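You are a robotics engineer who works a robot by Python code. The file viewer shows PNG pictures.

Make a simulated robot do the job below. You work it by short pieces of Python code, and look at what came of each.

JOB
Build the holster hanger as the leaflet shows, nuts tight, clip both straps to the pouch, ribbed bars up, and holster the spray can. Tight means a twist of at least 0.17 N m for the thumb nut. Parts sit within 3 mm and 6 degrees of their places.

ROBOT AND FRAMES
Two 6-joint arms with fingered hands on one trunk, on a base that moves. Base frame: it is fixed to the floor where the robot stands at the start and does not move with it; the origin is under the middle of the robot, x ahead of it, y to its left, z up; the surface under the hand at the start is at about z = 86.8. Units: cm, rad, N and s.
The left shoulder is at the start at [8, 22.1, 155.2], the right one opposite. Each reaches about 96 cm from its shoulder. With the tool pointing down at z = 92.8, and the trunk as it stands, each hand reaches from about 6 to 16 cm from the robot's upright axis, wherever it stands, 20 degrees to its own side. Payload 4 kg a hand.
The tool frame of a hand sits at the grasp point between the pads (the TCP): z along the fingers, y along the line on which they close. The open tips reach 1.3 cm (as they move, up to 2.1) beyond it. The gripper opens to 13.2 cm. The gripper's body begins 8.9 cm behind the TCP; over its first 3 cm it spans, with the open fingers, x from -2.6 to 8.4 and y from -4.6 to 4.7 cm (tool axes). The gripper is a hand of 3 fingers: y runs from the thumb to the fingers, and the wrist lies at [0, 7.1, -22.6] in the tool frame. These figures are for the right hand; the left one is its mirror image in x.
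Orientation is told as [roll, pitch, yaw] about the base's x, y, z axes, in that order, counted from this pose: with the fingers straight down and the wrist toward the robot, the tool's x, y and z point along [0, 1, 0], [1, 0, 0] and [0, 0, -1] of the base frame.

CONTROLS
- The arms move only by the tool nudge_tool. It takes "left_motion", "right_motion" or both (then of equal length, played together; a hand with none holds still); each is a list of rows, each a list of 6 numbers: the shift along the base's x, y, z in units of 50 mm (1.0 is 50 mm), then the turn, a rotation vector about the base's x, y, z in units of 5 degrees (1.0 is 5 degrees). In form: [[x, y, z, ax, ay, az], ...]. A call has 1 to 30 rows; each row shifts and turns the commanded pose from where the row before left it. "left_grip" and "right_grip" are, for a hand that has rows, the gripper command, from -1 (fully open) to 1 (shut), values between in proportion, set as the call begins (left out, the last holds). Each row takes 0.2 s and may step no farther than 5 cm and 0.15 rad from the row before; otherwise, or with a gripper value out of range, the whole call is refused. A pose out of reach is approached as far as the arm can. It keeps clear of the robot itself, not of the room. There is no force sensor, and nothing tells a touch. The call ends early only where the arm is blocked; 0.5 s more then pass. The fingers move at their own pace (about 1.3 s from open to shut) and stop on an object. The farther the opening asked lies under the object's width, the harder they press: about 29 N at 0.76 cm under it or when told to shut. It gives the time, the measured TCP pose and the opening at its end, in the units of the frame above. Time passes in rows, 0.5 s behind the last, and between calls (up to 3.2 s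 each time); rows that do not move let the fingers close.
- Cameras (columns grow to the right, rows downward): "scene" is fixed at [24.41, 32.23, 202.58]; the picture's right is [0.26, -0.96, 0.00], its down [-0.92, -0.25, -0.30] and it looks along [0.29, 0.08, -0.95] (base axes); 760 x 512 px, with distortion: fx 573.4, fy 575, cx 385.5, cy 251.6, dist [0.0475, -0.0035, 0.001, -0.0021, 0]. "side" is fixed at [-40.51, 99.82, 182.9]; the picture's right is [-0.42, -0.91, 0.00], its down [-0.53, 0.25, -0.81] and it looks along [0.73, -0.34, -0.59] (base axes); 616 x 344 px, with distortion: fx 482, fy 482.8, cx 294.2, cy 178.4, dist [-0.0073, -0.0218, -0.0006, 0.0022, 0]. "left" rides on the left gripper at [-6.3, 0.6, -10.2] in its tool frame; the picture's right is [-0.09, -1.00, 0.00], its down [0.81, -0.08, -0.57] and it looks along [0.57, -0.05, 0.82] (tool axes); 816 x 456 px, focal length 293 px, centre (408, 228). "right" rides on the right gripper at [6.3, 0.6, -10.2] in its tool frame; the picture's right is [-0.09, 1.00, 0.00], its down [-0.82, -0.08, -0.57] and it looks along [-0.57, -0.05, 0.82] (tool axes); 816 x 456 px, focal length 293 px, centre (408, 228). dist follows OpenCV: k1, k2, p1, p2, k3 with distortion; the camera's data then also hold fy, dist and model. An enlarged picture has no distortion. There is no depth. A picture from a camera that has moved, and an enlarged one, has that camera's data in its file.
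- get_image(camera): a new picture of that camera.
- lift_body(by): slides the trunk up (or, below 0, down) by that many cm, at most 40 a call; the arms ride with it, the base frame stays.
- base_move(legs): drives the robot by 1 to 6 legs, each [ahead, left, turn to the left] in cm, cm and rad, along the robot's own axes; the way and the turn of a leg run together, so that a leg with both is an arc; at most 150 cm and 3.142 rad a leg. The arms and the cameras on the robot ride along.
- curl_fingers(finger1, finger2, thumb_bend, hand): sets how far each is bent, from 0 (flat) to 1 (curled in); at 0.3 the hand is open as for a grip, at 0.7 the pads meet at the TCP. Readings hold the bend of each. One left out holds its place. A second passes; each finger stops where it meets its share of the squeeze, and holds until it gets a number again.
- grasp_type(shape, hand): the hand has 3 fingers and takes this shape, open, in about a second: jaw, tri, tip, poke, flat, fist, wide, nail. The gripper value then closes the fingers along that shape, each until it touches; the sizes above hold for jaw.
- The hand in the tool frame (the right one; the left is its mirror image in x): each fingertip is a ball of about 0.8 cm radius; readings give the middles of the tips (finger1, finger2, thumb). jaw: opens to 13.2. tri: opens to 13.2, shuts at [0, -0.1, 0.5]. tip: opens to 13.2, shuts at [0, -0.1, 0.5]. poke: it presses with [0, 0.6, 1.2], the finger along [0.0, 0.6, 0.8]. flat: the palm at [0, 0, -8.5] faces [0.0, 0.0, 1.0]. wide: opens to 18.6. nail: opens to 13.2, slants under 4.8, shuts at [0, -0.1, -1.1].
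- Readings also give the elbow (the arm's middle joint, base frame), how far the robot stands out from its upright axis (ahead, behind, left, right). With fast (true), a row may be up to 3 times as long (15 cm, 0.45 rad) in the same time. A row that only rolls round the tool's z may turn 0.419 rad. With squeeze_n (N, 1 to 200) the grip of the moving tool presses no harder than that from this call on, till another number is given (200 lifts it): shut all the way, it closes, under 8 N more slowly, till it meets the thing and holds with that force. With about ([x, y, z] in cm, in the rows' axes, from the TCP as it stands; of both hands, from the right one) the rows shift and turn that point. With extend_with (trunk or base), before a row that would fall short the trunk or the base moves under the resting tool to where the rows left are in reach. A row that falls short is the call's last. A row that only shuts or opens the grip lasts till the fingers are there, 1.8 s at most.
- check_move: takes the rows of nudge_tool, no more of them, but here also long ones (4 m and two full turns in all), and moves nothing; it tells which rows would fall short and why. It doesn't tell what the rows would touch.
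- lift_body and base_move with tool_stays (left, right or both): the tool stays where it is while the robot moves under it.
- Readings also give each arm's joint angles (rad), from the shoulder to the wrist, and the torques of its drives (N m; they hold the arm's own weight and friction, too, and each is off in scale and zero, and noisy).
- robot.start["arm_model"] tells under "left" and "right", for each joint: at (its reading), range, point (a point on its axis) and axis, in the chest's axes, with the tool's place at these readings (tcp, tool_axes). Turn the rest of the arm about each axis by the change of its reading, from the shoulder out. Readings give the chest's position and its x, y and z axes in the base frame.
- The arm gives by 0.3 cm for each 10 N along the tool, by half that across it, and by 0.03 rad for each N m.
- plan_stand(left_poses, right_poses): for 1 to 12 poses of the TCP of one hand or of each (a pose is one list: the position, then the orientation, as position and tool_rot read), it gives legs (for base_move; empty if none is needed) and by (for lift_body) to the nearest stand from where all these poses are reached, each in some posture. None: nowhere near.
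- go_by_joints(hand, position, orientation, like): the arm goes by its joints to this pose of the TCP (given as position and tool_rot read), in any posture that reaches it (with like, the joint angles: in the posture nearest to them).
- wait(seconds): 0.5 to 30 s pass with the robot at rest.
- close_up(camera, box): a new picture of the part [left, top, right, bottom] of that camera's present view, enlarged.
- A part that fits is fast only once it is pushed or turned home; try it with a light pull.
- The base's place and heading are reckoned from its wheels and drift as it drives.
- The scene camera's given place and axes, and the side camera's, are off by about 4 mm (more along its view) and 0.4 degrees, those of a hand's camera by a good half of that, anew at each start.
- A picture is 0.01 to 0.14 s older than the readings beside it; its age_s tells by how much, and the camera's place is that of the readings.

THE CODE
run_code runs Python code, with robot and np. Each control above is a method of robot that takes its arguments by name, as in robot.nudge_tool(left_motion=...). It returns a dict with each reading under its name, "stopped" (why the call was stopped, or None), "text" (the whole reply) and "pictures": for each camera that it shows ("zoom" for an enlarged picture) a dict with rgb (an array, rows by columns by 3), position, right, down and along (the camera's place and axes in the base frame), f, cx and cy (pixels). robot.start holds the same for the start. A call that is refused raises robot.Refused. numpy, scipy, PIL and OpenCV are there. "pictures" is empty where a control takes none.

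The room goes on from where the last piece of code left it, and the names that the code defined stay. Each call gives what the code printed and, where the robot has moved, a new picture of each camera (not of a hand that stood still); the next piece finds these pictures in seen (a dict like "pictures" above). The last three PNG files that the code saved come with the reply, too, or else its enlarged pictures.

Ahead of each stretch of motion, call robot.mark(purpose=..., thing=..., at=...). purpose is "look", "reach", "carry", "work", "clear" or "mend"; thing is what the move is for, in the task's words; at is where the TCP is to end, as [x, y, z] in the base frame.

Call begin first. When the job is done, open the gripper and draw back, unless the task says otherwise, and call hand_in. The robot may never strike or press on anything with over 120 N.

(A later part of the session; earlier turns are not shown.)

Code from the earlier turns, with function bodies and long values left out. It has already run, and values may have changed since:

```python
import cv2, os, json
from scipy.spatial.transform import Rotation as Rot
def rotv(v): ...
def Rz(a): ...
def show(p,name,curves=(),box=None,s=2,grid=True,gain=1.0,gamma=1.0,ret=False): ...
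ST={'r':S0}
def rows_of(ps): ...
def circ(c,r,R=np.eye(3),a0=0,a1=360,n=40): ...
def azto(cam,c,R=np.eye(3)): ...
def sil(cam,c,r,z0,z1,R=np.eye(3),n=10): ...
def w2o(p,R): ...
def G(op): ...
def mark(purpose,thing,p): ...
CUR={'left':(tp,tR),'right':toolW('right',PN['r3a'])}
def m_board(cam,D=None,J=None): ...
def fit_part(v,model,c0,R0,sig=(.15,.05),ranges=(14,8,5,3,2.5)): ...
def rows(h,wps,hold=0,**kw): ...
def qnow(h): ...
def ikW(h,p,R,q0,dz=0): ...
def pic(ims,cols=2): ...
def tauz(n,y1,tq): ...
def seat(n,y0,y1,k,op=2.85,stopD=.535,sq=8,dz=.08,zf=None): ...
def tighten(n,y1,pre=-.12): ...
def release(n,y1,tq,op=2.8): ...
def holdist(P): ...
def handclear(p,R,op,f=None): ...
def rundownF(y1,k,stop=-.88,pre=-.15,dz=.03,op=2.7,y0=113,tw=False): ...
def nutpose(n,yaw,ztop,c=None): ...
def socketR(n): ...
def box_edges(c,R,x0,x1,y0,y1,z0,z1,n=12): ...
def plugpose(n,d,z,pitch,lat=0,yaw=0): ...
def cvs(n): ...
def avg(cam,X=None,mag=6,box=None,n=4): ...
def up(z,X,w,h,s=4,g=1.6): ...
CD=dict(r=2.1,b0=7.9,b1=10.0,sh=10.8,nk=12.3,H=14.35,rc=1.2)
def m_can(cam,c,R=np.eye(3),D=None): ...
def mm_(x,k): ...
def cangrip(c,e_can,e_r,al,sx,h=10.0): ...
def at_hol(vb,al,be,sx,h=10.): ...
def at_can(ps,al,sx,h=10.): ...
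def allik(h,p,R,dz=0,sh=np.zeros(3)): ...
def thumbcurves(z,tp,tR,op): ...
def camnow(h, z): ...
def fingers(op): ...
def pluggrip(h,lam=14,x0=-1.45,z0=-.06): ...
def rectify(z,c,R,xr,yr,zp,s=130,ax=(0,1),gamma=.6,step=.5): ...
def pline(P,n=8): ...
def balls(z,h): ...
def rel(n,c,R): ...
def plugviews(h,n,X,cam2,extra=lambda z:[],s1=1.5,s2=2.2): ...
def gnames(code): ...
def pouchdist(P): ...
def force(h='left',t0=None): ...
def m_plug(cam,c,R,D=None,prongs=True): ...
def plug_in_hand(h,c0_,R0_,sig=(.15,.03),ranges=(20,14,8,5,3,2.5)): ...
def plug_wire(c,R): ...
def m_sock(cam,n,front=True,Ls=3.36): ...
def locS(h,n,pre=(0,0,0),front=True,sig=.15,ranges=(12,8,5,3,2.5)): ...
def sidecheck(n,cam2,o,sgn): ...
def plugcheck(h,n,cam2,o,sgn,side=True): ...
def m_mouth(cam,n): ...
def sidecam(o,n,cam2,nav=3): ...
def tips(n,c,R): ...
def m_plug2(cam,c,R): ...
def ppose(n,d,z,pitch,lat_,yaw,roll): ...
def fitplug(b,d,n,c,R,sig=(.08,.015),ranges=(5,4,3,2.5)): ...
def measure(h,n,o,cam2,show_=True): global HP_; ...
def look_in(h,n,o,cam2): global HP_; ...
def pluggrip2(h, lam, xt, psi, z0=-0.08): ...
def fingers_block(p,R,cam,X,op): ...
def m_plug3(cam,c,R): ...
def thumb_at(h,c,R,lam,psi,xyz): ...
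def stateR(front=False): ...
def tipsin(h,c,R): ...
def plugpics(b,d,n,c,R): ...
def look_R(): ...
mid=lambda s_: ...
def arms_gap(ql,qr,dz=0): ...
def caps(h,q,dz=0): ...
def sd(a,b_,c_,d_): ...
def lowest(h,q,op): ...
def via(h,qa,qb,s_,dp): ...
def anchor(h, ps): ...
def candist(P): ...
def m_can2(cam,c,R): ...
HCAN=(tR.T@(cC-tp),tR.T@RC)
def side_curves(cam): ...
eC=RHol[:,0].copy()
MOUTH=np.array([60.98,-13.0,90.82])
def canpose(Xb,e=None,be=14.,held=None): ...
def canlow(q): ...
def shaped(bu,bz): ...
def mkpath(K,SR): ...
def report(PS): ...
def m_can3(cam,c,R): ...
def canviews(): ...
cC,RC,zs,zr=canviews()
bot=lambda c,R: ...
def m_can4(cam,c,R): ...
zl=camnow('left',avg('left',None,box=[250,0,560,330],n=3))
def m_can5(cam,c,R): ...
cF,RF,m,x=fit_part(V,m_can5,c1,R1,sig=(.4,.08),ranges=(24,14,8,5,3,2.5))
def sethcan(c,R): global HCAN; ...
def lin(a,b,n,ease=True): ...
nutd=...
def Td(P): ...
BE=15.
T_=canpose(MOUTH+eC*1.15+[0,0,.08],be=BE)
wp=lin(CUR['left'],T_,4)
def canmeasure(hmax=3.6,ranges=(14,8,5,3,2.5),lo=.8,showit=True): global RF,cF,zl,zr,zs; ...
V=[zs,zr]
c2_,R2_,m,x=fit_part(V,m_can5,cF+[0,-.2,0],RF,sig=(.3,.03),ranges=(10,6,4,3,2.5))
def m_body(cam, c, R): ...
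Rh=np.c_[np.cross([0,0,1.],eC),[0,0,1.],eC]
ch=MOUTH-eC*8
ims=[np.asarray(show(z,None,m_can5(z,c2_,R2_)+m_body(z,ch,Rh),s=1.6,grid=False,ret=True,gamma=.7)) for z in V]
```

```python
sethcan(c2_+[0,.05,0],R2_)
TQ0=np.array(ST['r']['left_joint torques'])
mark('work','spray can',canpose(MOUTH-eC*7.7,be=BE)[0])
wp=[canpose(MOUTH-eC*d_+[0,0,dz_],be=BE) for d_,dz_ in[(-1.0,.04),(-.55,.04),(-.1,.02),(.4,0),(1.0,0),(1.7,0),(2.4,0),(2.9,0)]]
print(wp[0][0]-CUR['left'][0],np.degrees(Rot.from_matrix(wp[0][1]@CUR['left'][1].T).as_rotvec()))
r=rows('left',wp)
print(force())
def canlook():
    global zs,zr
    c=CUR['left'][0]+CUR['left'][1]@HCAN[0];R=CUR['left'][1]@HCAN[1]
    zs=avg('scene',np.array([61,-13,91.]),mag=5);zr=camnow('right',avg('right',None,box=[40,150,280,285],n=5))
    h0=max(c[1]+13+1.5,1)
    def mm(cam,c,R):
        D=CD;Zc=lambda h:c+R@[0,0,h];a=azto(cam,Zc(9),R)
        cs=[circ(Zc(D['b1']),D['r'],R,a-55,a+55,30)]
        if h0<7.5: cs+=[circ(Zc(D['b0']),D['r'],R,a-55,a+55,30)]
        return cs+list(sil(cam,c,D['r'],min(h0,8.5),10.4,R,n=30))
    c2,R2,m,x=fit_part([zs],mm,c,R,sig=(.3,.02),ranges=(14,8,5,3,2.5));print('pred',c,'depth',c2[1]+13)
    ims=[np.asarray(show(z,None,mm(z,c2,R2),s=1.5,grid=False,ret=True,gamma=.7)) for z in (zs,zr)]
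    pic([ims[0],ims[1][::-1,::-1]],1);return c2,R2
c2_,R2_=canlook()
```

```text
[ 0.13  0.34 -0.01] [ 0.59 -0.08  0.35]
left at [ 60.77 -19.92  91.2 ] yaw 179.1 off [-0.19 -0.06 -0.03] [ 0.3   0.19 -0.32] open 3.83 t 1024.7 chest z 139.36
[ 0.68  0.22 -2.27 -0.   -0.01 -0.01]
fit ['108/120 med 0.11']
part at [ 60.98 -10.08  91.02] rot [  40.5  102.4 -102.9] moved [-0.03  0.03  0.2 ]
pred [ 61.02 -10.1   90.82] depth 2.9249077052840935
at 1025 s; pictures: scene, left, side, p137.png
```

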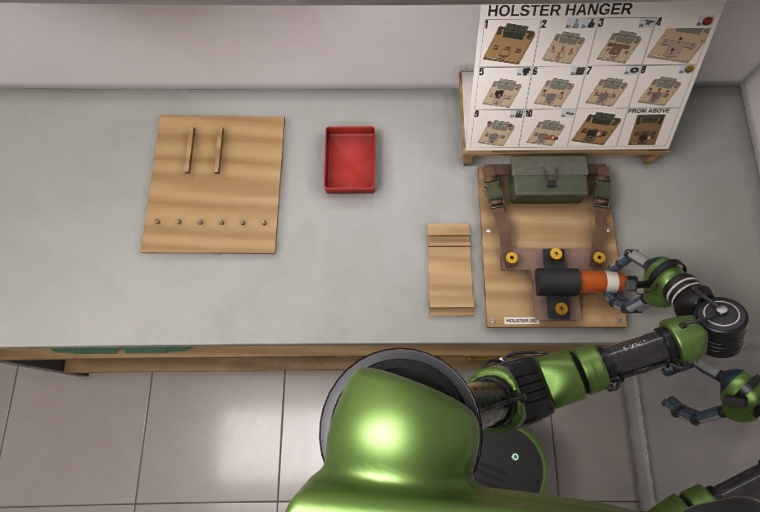

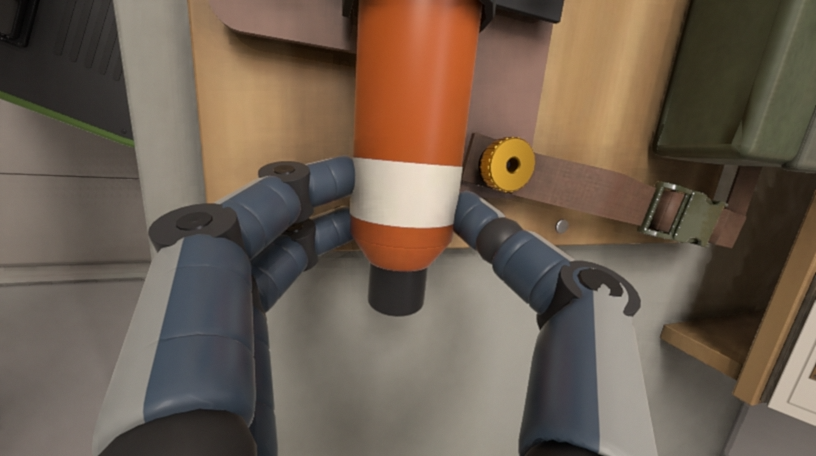

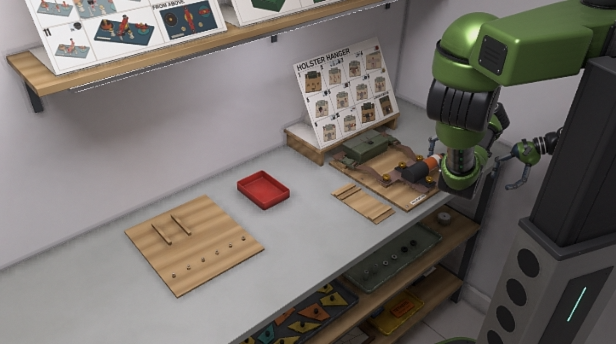

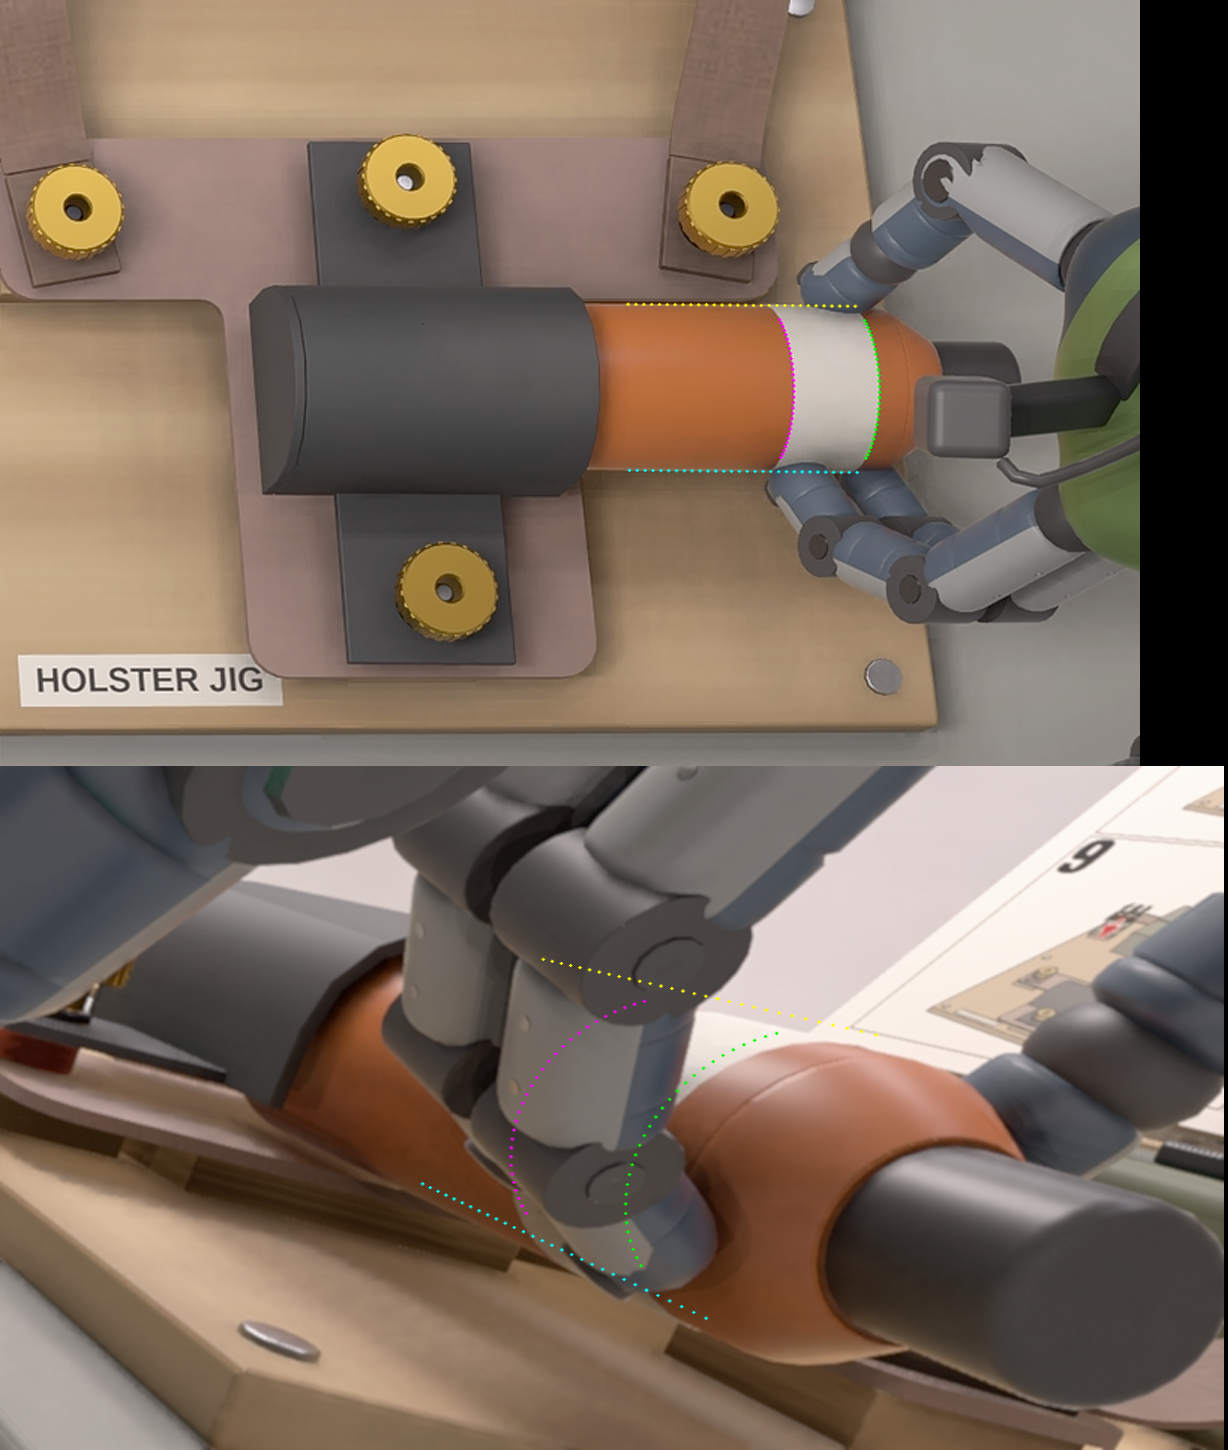

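```python
p,R=CUR['left']
wp=[(p-eC*d_+[0,0,-.03*d_/4.5],R) for d_ in(.6,1.5,2.5,3.3,3.9,4.3,4.55)]
r=rows('left',wp)
print(force())
c2_,R2_=canlook()
```

```text
left at [ 60.94 -15.39  91.3 ] yaw 179.1 off [-0.07 -0.09  0.1 ] [ 0.3   0.19 -0.32] open 3.81 t 1026.5 chest z 139.36
[ 2.82  1.82 -4.74 -0.02 -0.02 -0.14]
fit ['72/90 med 0.25']
part at [61.16 -5.55 90.97] rot [  40.7  101.9 -103.5] moved [0.09 0.   0.18]
pred [61.08 -5.55 90.79] depth 7.451216797761166
at 1027 s; pictures: scene, left, side, p138.png
```

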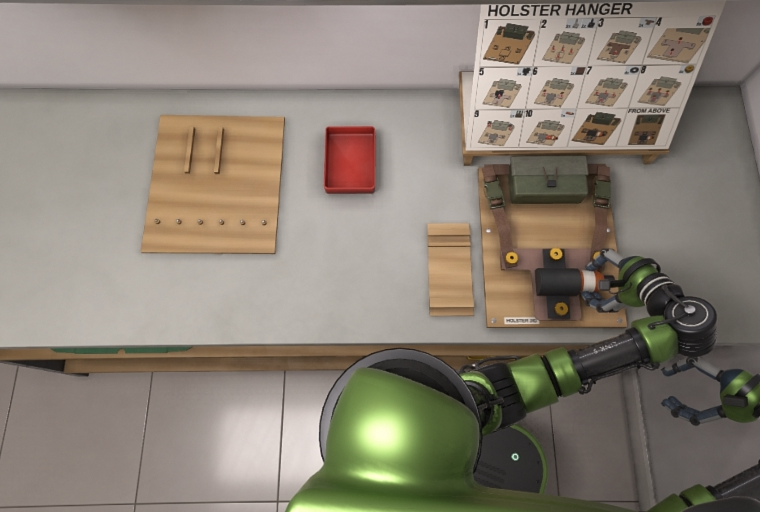

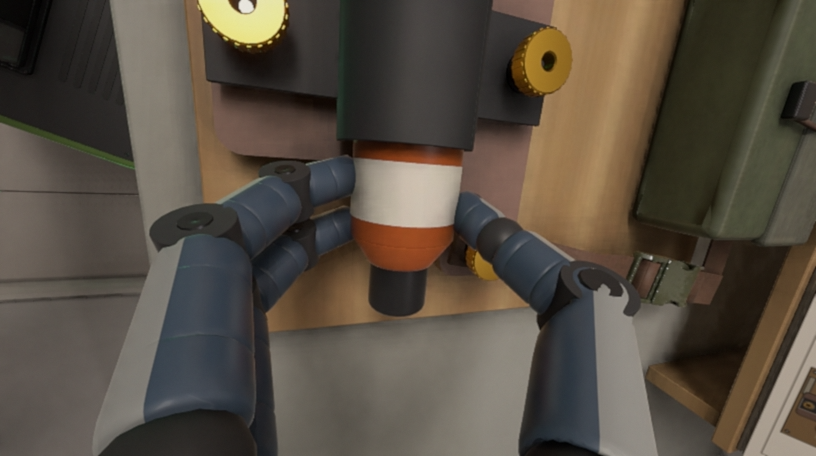

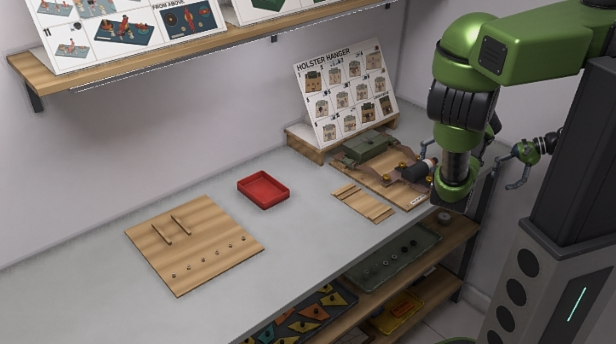

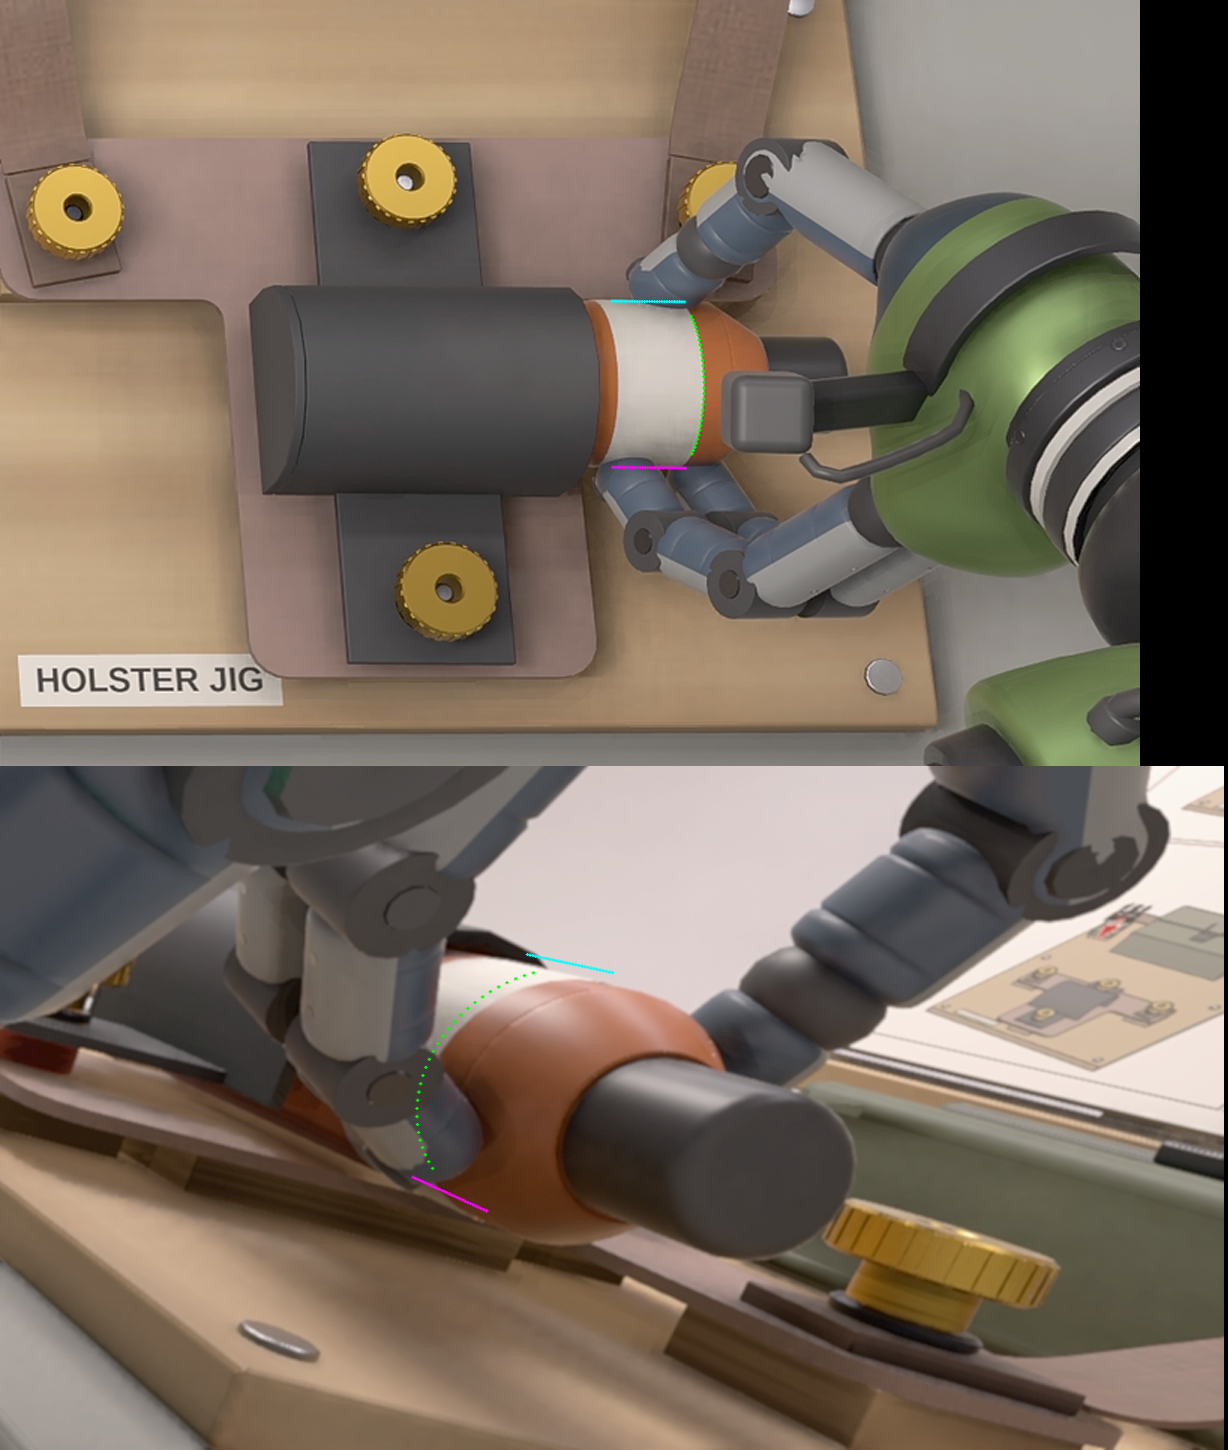

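```python
z1=avg('scene',None,box=[520,108,680,152],n=4)
z2=avg('scene',None,box=[622,110,672,150],n=6)
z3=avg('scene',None,box=[520,110,580,152],n=6)
pic([z1['rgb'],z2['rgb'],z3['rgb']],2)
```

```text
at 1027 s; pictures: p139.png
```

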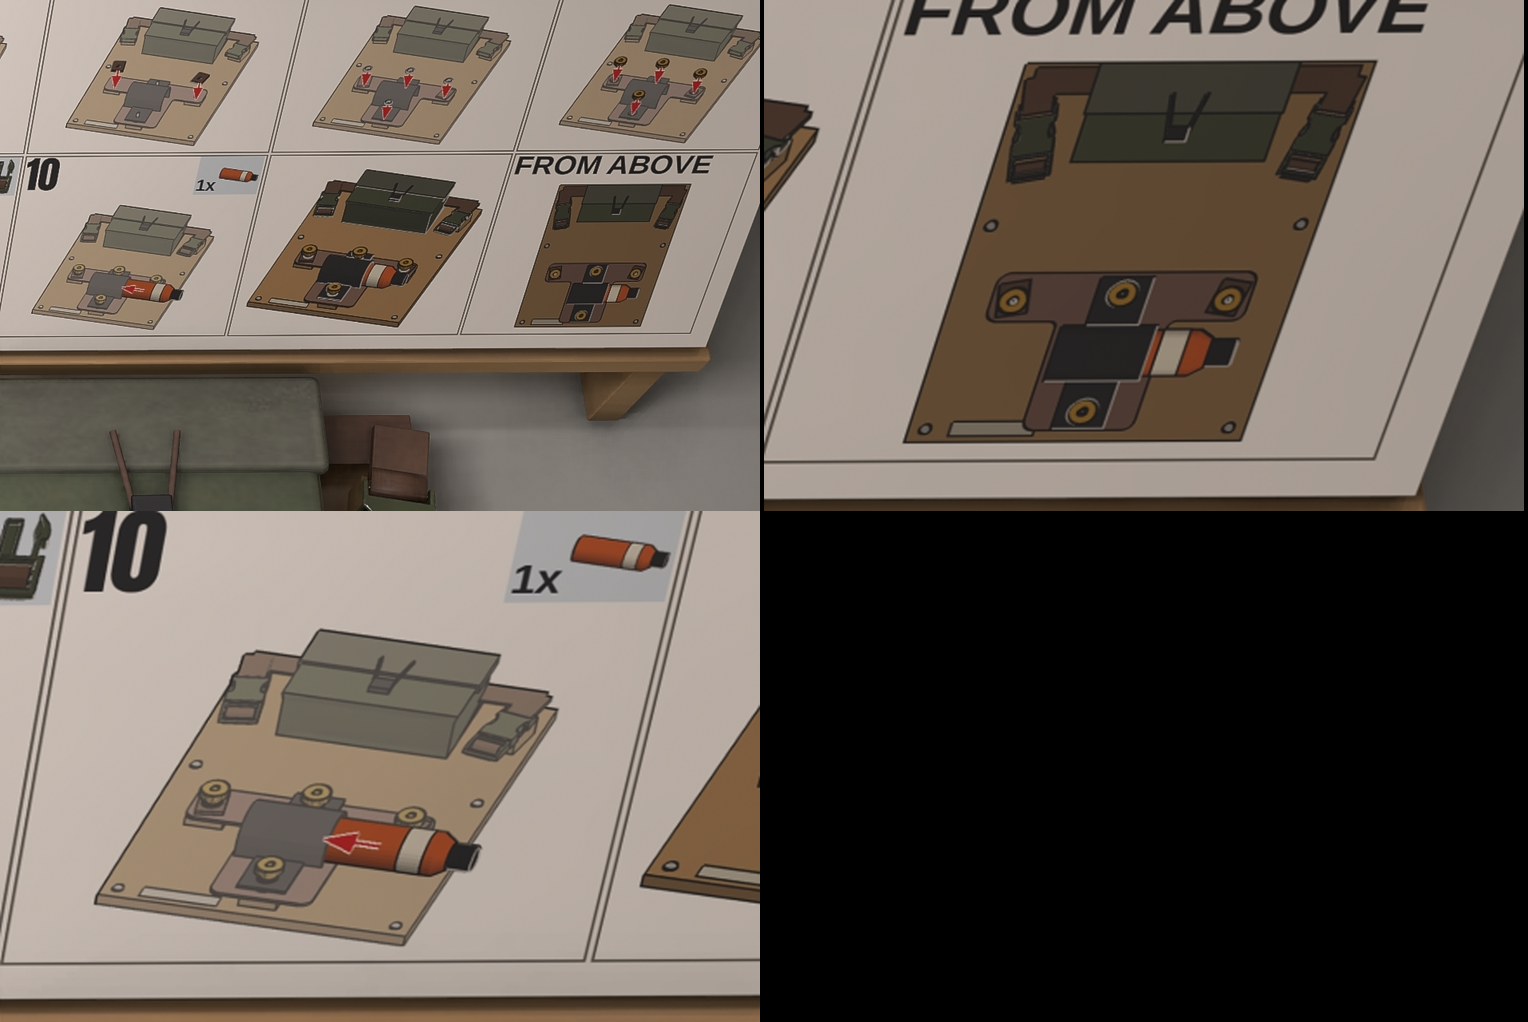

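```python
z2=avg('scene',None,box=[622,110,672,150],n=12)
im=z2['rgb'];print(im.shape)
src_=np.float32([[1025-764,63],[1376-764,61],[1241-764,441],[904-764,442]])
try: print(np.round([c[[0,-1]] for c in m_board(zs)],2))
except Exception as e: print(e)
W_,H_=1100,1700
Hm=cv2.getPerspectiveTransform(src_,np.float32([[50,50],[W_+50,50],[W_+50,H_+50],[50,H_+50]]))
o=cv2.warpPerspective(im,Hm,(W_+100,H_+100),flags=cv2.INTER_CUBIC)
o=(255*(o/255.)**.6).astype(np.uint8)
LEAF=o
pic([cv2.resize(o[900:1800],None,fx=1.5,fy=1.5,interpolation=cv2.INTER_CUBIC)],1)
```

```text
(511, 760, 3)
[[[ 52.59 -22.27  87.19]
  [ 52.55   4.    87.19]]

 [[ 53.4  -23.11  87.19]
  [ 78.86 -23.07  87.19]]

 [[ 53.36   4.84  87.19]
  [ 78.81   4.88  87.19]]

 [[ 53.51   3.15  87.38]
  [ 54.15   3.79  87.38]]

 [[ 53.46 -21.95  87.38]
  [ 54.28 -21.56  87.38]]

 [[ 72.81   3.1   87.38]
  [ 73.23   3.9   87.38]]

 [[ 72.72 -22.02  87.38]
  [ 73.4  -21.42  87.38]]]
at 1027 s; pictures: p140.png
```

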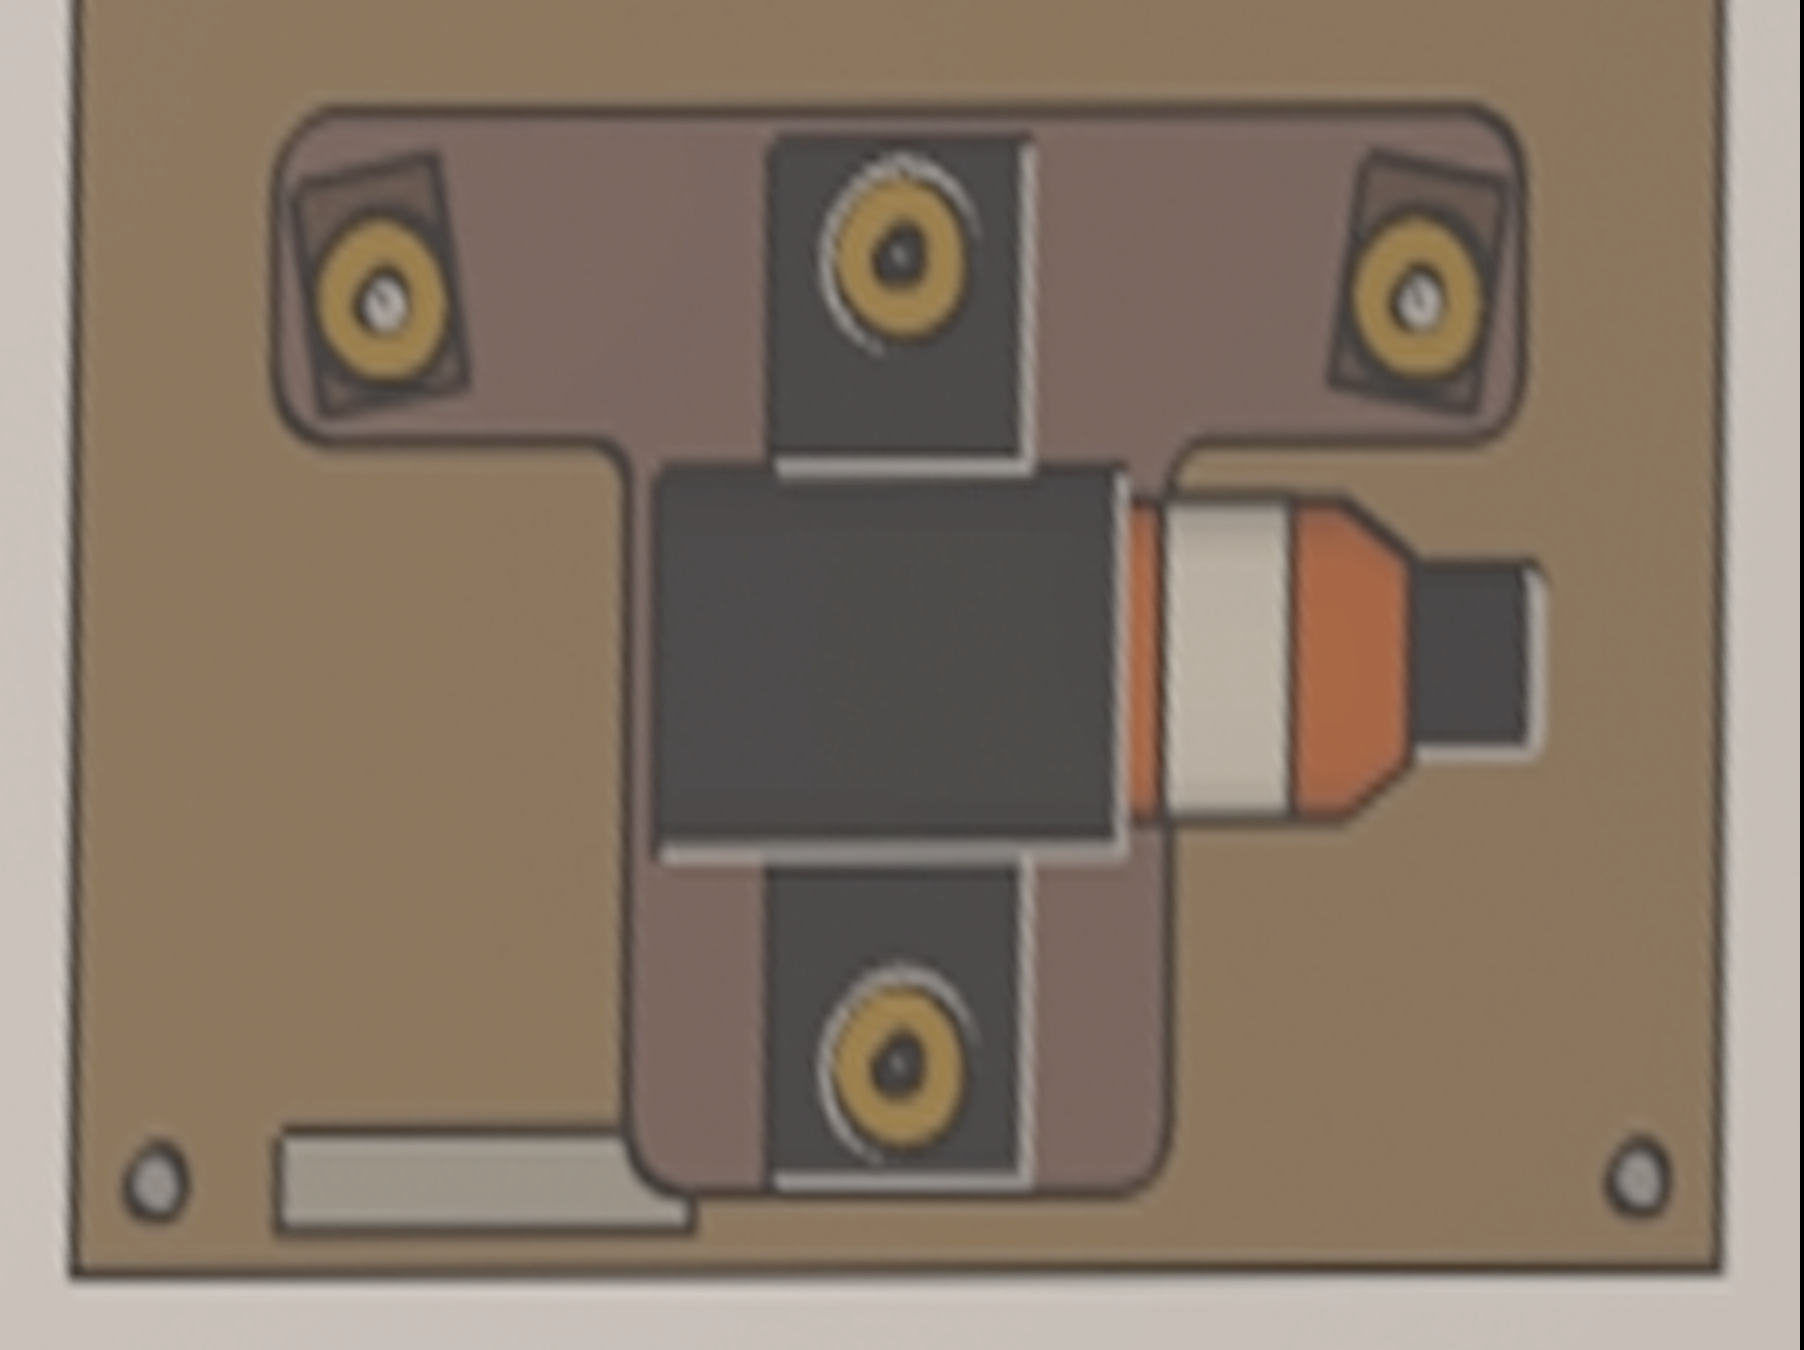

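```python
zl=camnow('left',avg('left',None,box=[310,90,510,250],n=4))
zs=avg('scene',np.array([61,-10.5,92.]),mag=6,n=6)
# rectify the top line of holster (z 93.46) and of can (z 93.0)
ims=[]
for z in(zs,zl):
    for zp in(93.46,92.98):
        im=rectify(z,np.array([61.,0,0]),Rz(-np.pi/2),(4.5,17),(-1,1),zp,s=150,gamma=.6,step=.5)
        ims.append(im)
pic(ims,1)
```

```text
at 1027 s; pictures: p141.png
```

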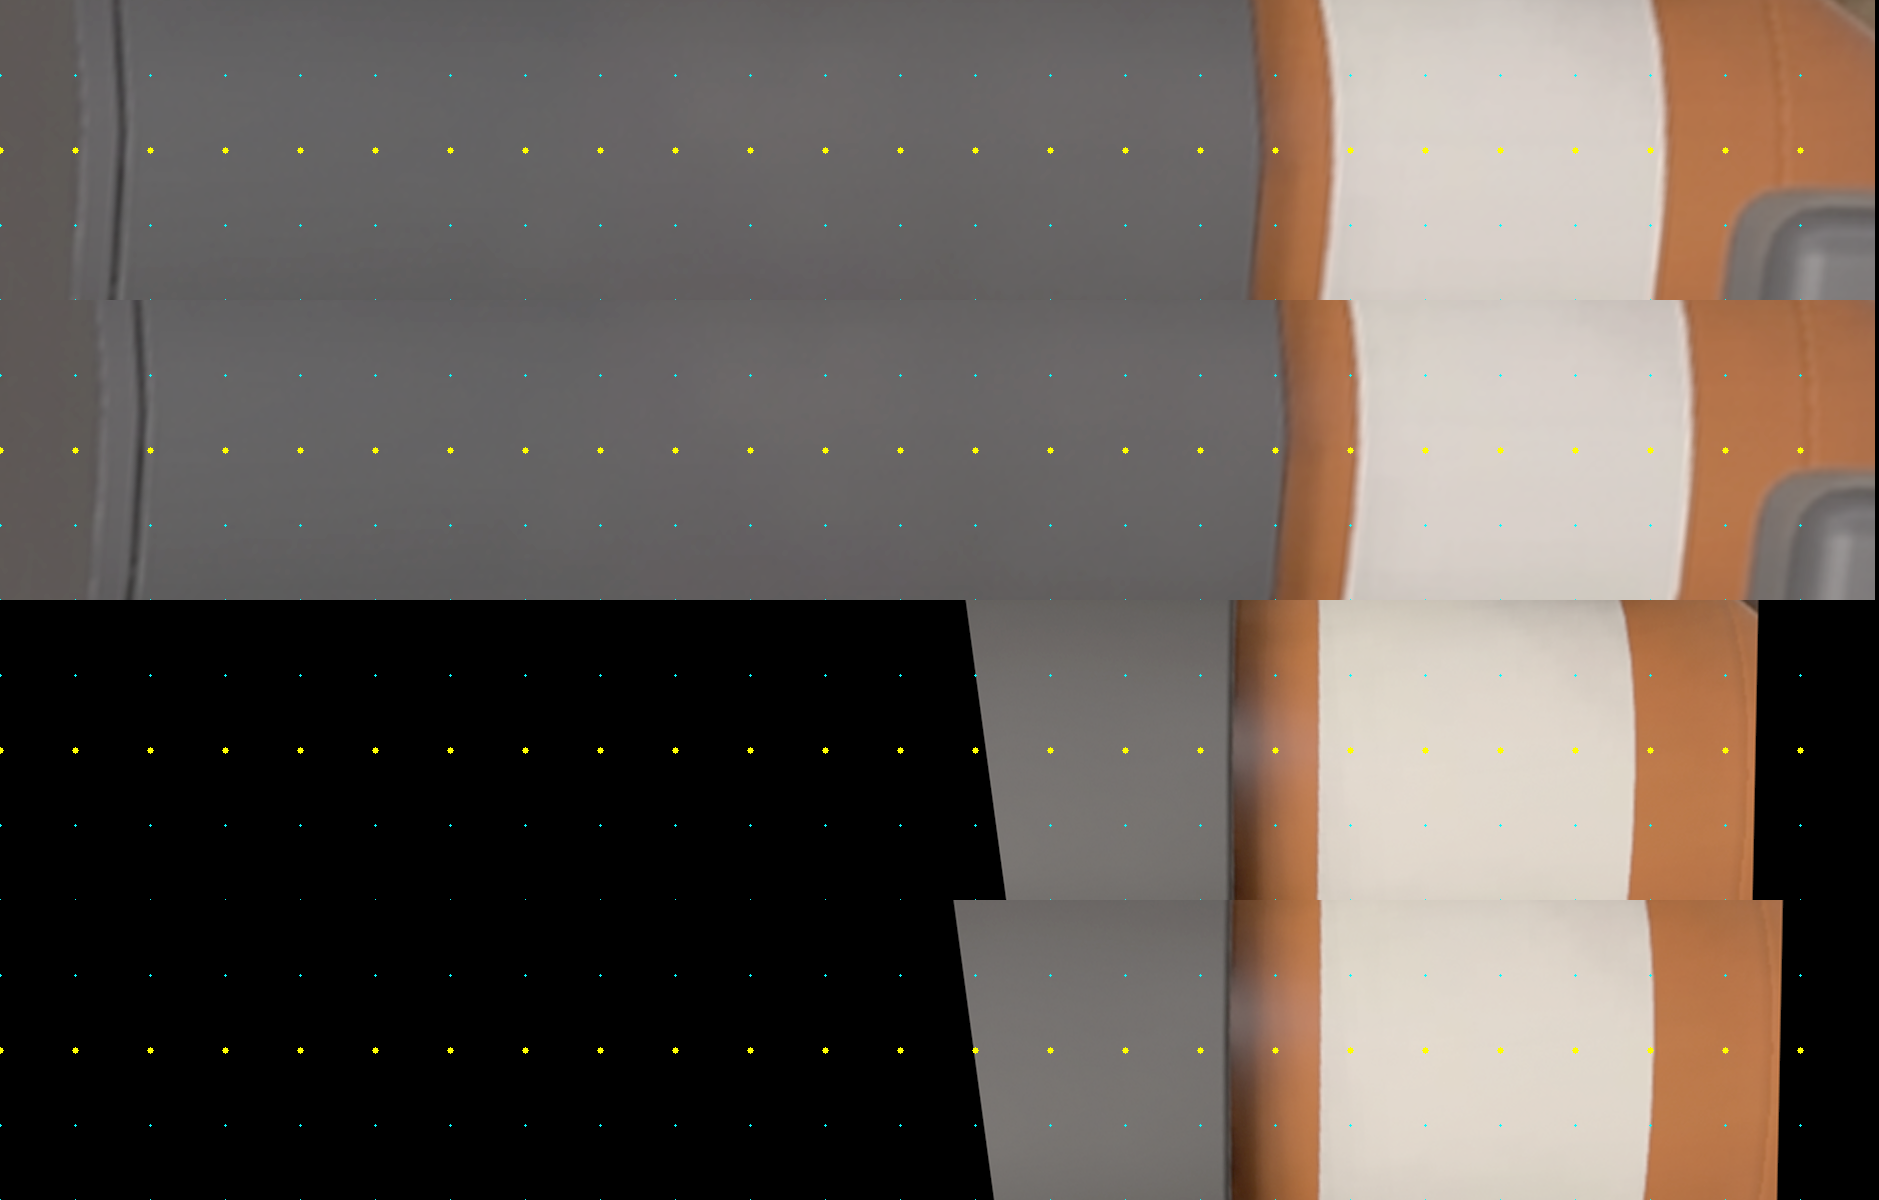

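```python
p,R=CUR['left'];up=-R[:,2]*.5+np.array([0,0,.5]);up/=np.linalg.norm(up)
wp1=[(p,R),(p,R)]+[(p+up*d_,R) for d_ in(.8,2.2,4.2)]
print([ (round(handclear(*w,5.8,nutd),2),round(handclear(*w,5.8,Td),2),round(handclear(*w,5.8),2)) for w in wp1])
pe=p+up*4.2+np.array([-5,-1,13.]);Re=rotv(np.array([-np.radians(14),0,0]))@R
wp2=lin(wp1[-1],(pe,Re),5)
q=qnow('left')
for w in wp1+wp2:
    q,e,mg=ikW('left',*w,q);print(w[0].round(1),q.round(2),round(mg,2),round(arms_gap(q,qnow('right')),1),round(handclear(*w,13.,nutd),1))
ck=robot.check_move(left_motion=rows_of([w2o(*x) for x in [CUR['left']]+wp1+wp2]));print(ck['text'][:120])
assert ck['text'].startswith('every')
mark('clear','spray can',pe)
r=rows('left',wp1,grip={'left':G(5.8)})
r=rows('left',wp2,grip={'left':-1})
```

```text
[(np.float64(0.79), np.float64(0.92), np.float64(0.44)), (np.float64(0.79), np.float64(0.92), np.float64(0.44)), (np.float64(1.0), np.float64(1.72), np.float64(0.62)), (np.float64(2.36), np.float64(3.1), np.float64(1.13)), (np.float64(4.31), np.float64(5.09), np.float64(2.35))]
[ 61.  -15.3  91.2] [-0.86  0.34  0.    1.47 -1.03 -1.68 -2.2 ] 0.33 9.4 1.4
[ 61.  -15.3  91.2] [-0.86  0.34  0.    1.47 -1.03 -1.68 -2.2 ] 0.33 9.4 1.4
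[ 60.9 -15.4  92. ] [-0.86  0.34  0.    1.49 -1.03 -1.69 -2.22] 0.31 9.8 1.9
[ 60.7 -15.7  93.3] [-0.87  0.35  0.    1.51 -1.03 -1.71 -2.25] 0.29 10.4 3.3
[ 60.5 -16.1  95.3] [-0.88  0.37  0.    1.54 -1.04 -1.74 -2.29] 0.26 11.5 5.2
[ 59.7 -16.2  97.3] [-0.89  0.37  0.    1.61 -1.04 -1.77 -2.31] 0.23 13.2 7.2
[ 58.6 -16.4 100.2] [-0.9   0.37  0.    1.71 -1.04 -1.82 -2.34] 0.19 14.5 9
[ 57.4 -16.7 103.4] [-0.92  0.38  0.    1.81 -1.04 -1.87 -2.37] 0.14 14.5 9
[ 56.2 -16.9 106.3] [-0.94  0.4   0.    1.89 -1.05 -1.91 -2.4 ] 0.1 13.9 9
[ 55.5 -17.1 108.3] [-0.95  0.42  0.    1.93 -1.06 -1.94 -2.42] 0.07 13.5 9
every row is in reach
left fingertips at the last pose, as now bent (base frame): [[55.3, -1.3, 107.5], [56.1, -3.6, 107
left at [ 60.12 -16.21  95.21] yaw 179.1 off [-0.37 -0.14 -0.08] [ 0.3   0.19 -0.32] open 5.8 t 1028.9 chest z 139.36
left at [ 55.13 -17.45 108.37] yaw -177.0 off [-0.35 -0.38  0.08] [-0.16  0.19 -0.24] open 13.15 t 1030.3 chest z 139.41
at 1030 s; pictures: scene, left, side
```

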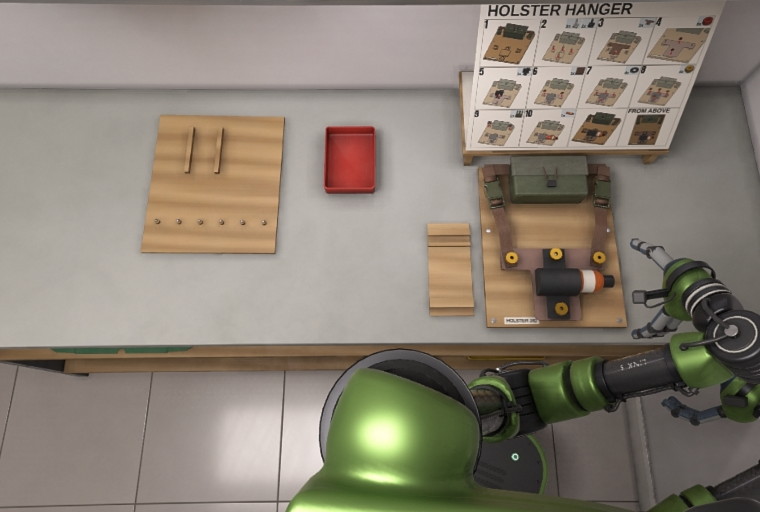

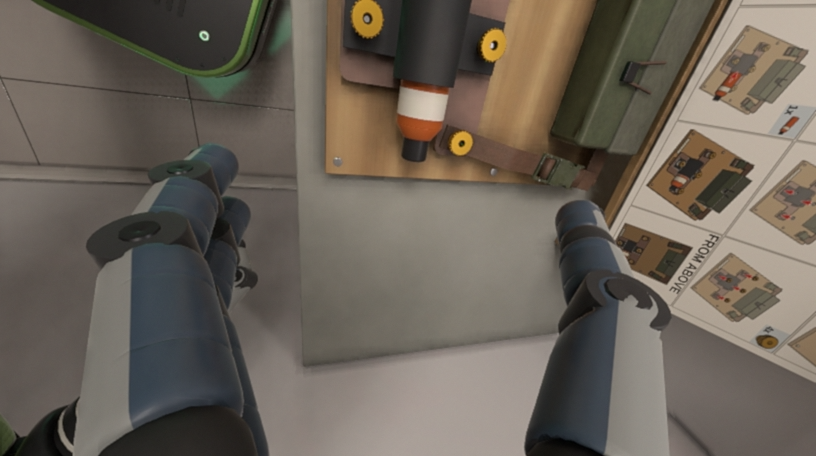

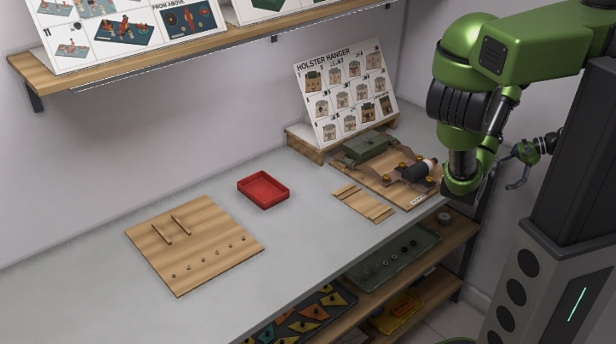

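```python
zs=avg('scene',np.array([61,-12,92.]),mag=6,n=6)
ims=[rectify(zs,np.array([61.,0,0]),Rz(-np.pi/2),(10,21),(-3,3),zp,s=90,gamma=.6,step=.5) for zp in(93.46,92.9)]
zr=camnow('right',avg('right',None,box=[40,150,280,285],n=5))
pic(ims+[zr['rgb'][::-1,::-1]],2)
za=avg('scene',None,box=[455,150,645,335],n=6)
pic([cv2.resize((255*(za['rgb']/255.)**.75).astype(np.uint8),None,fx=2,fy=2,interpolation=cv2.INTER_CUBIC)],1)
zb=[avg('scene',None,box=b,n=8) for b in([472,168,520,220],[578,168,626,220])]
zl=avg('left',None,box=[510,135,610,205],n=5)
pic([(255*(z['rgb']/255.)**.55).astype(np.uint8) for z in zb+[zl]],2)
```

```text
at 1030 s; pictures: p142.png, p143.png, p144.png
```

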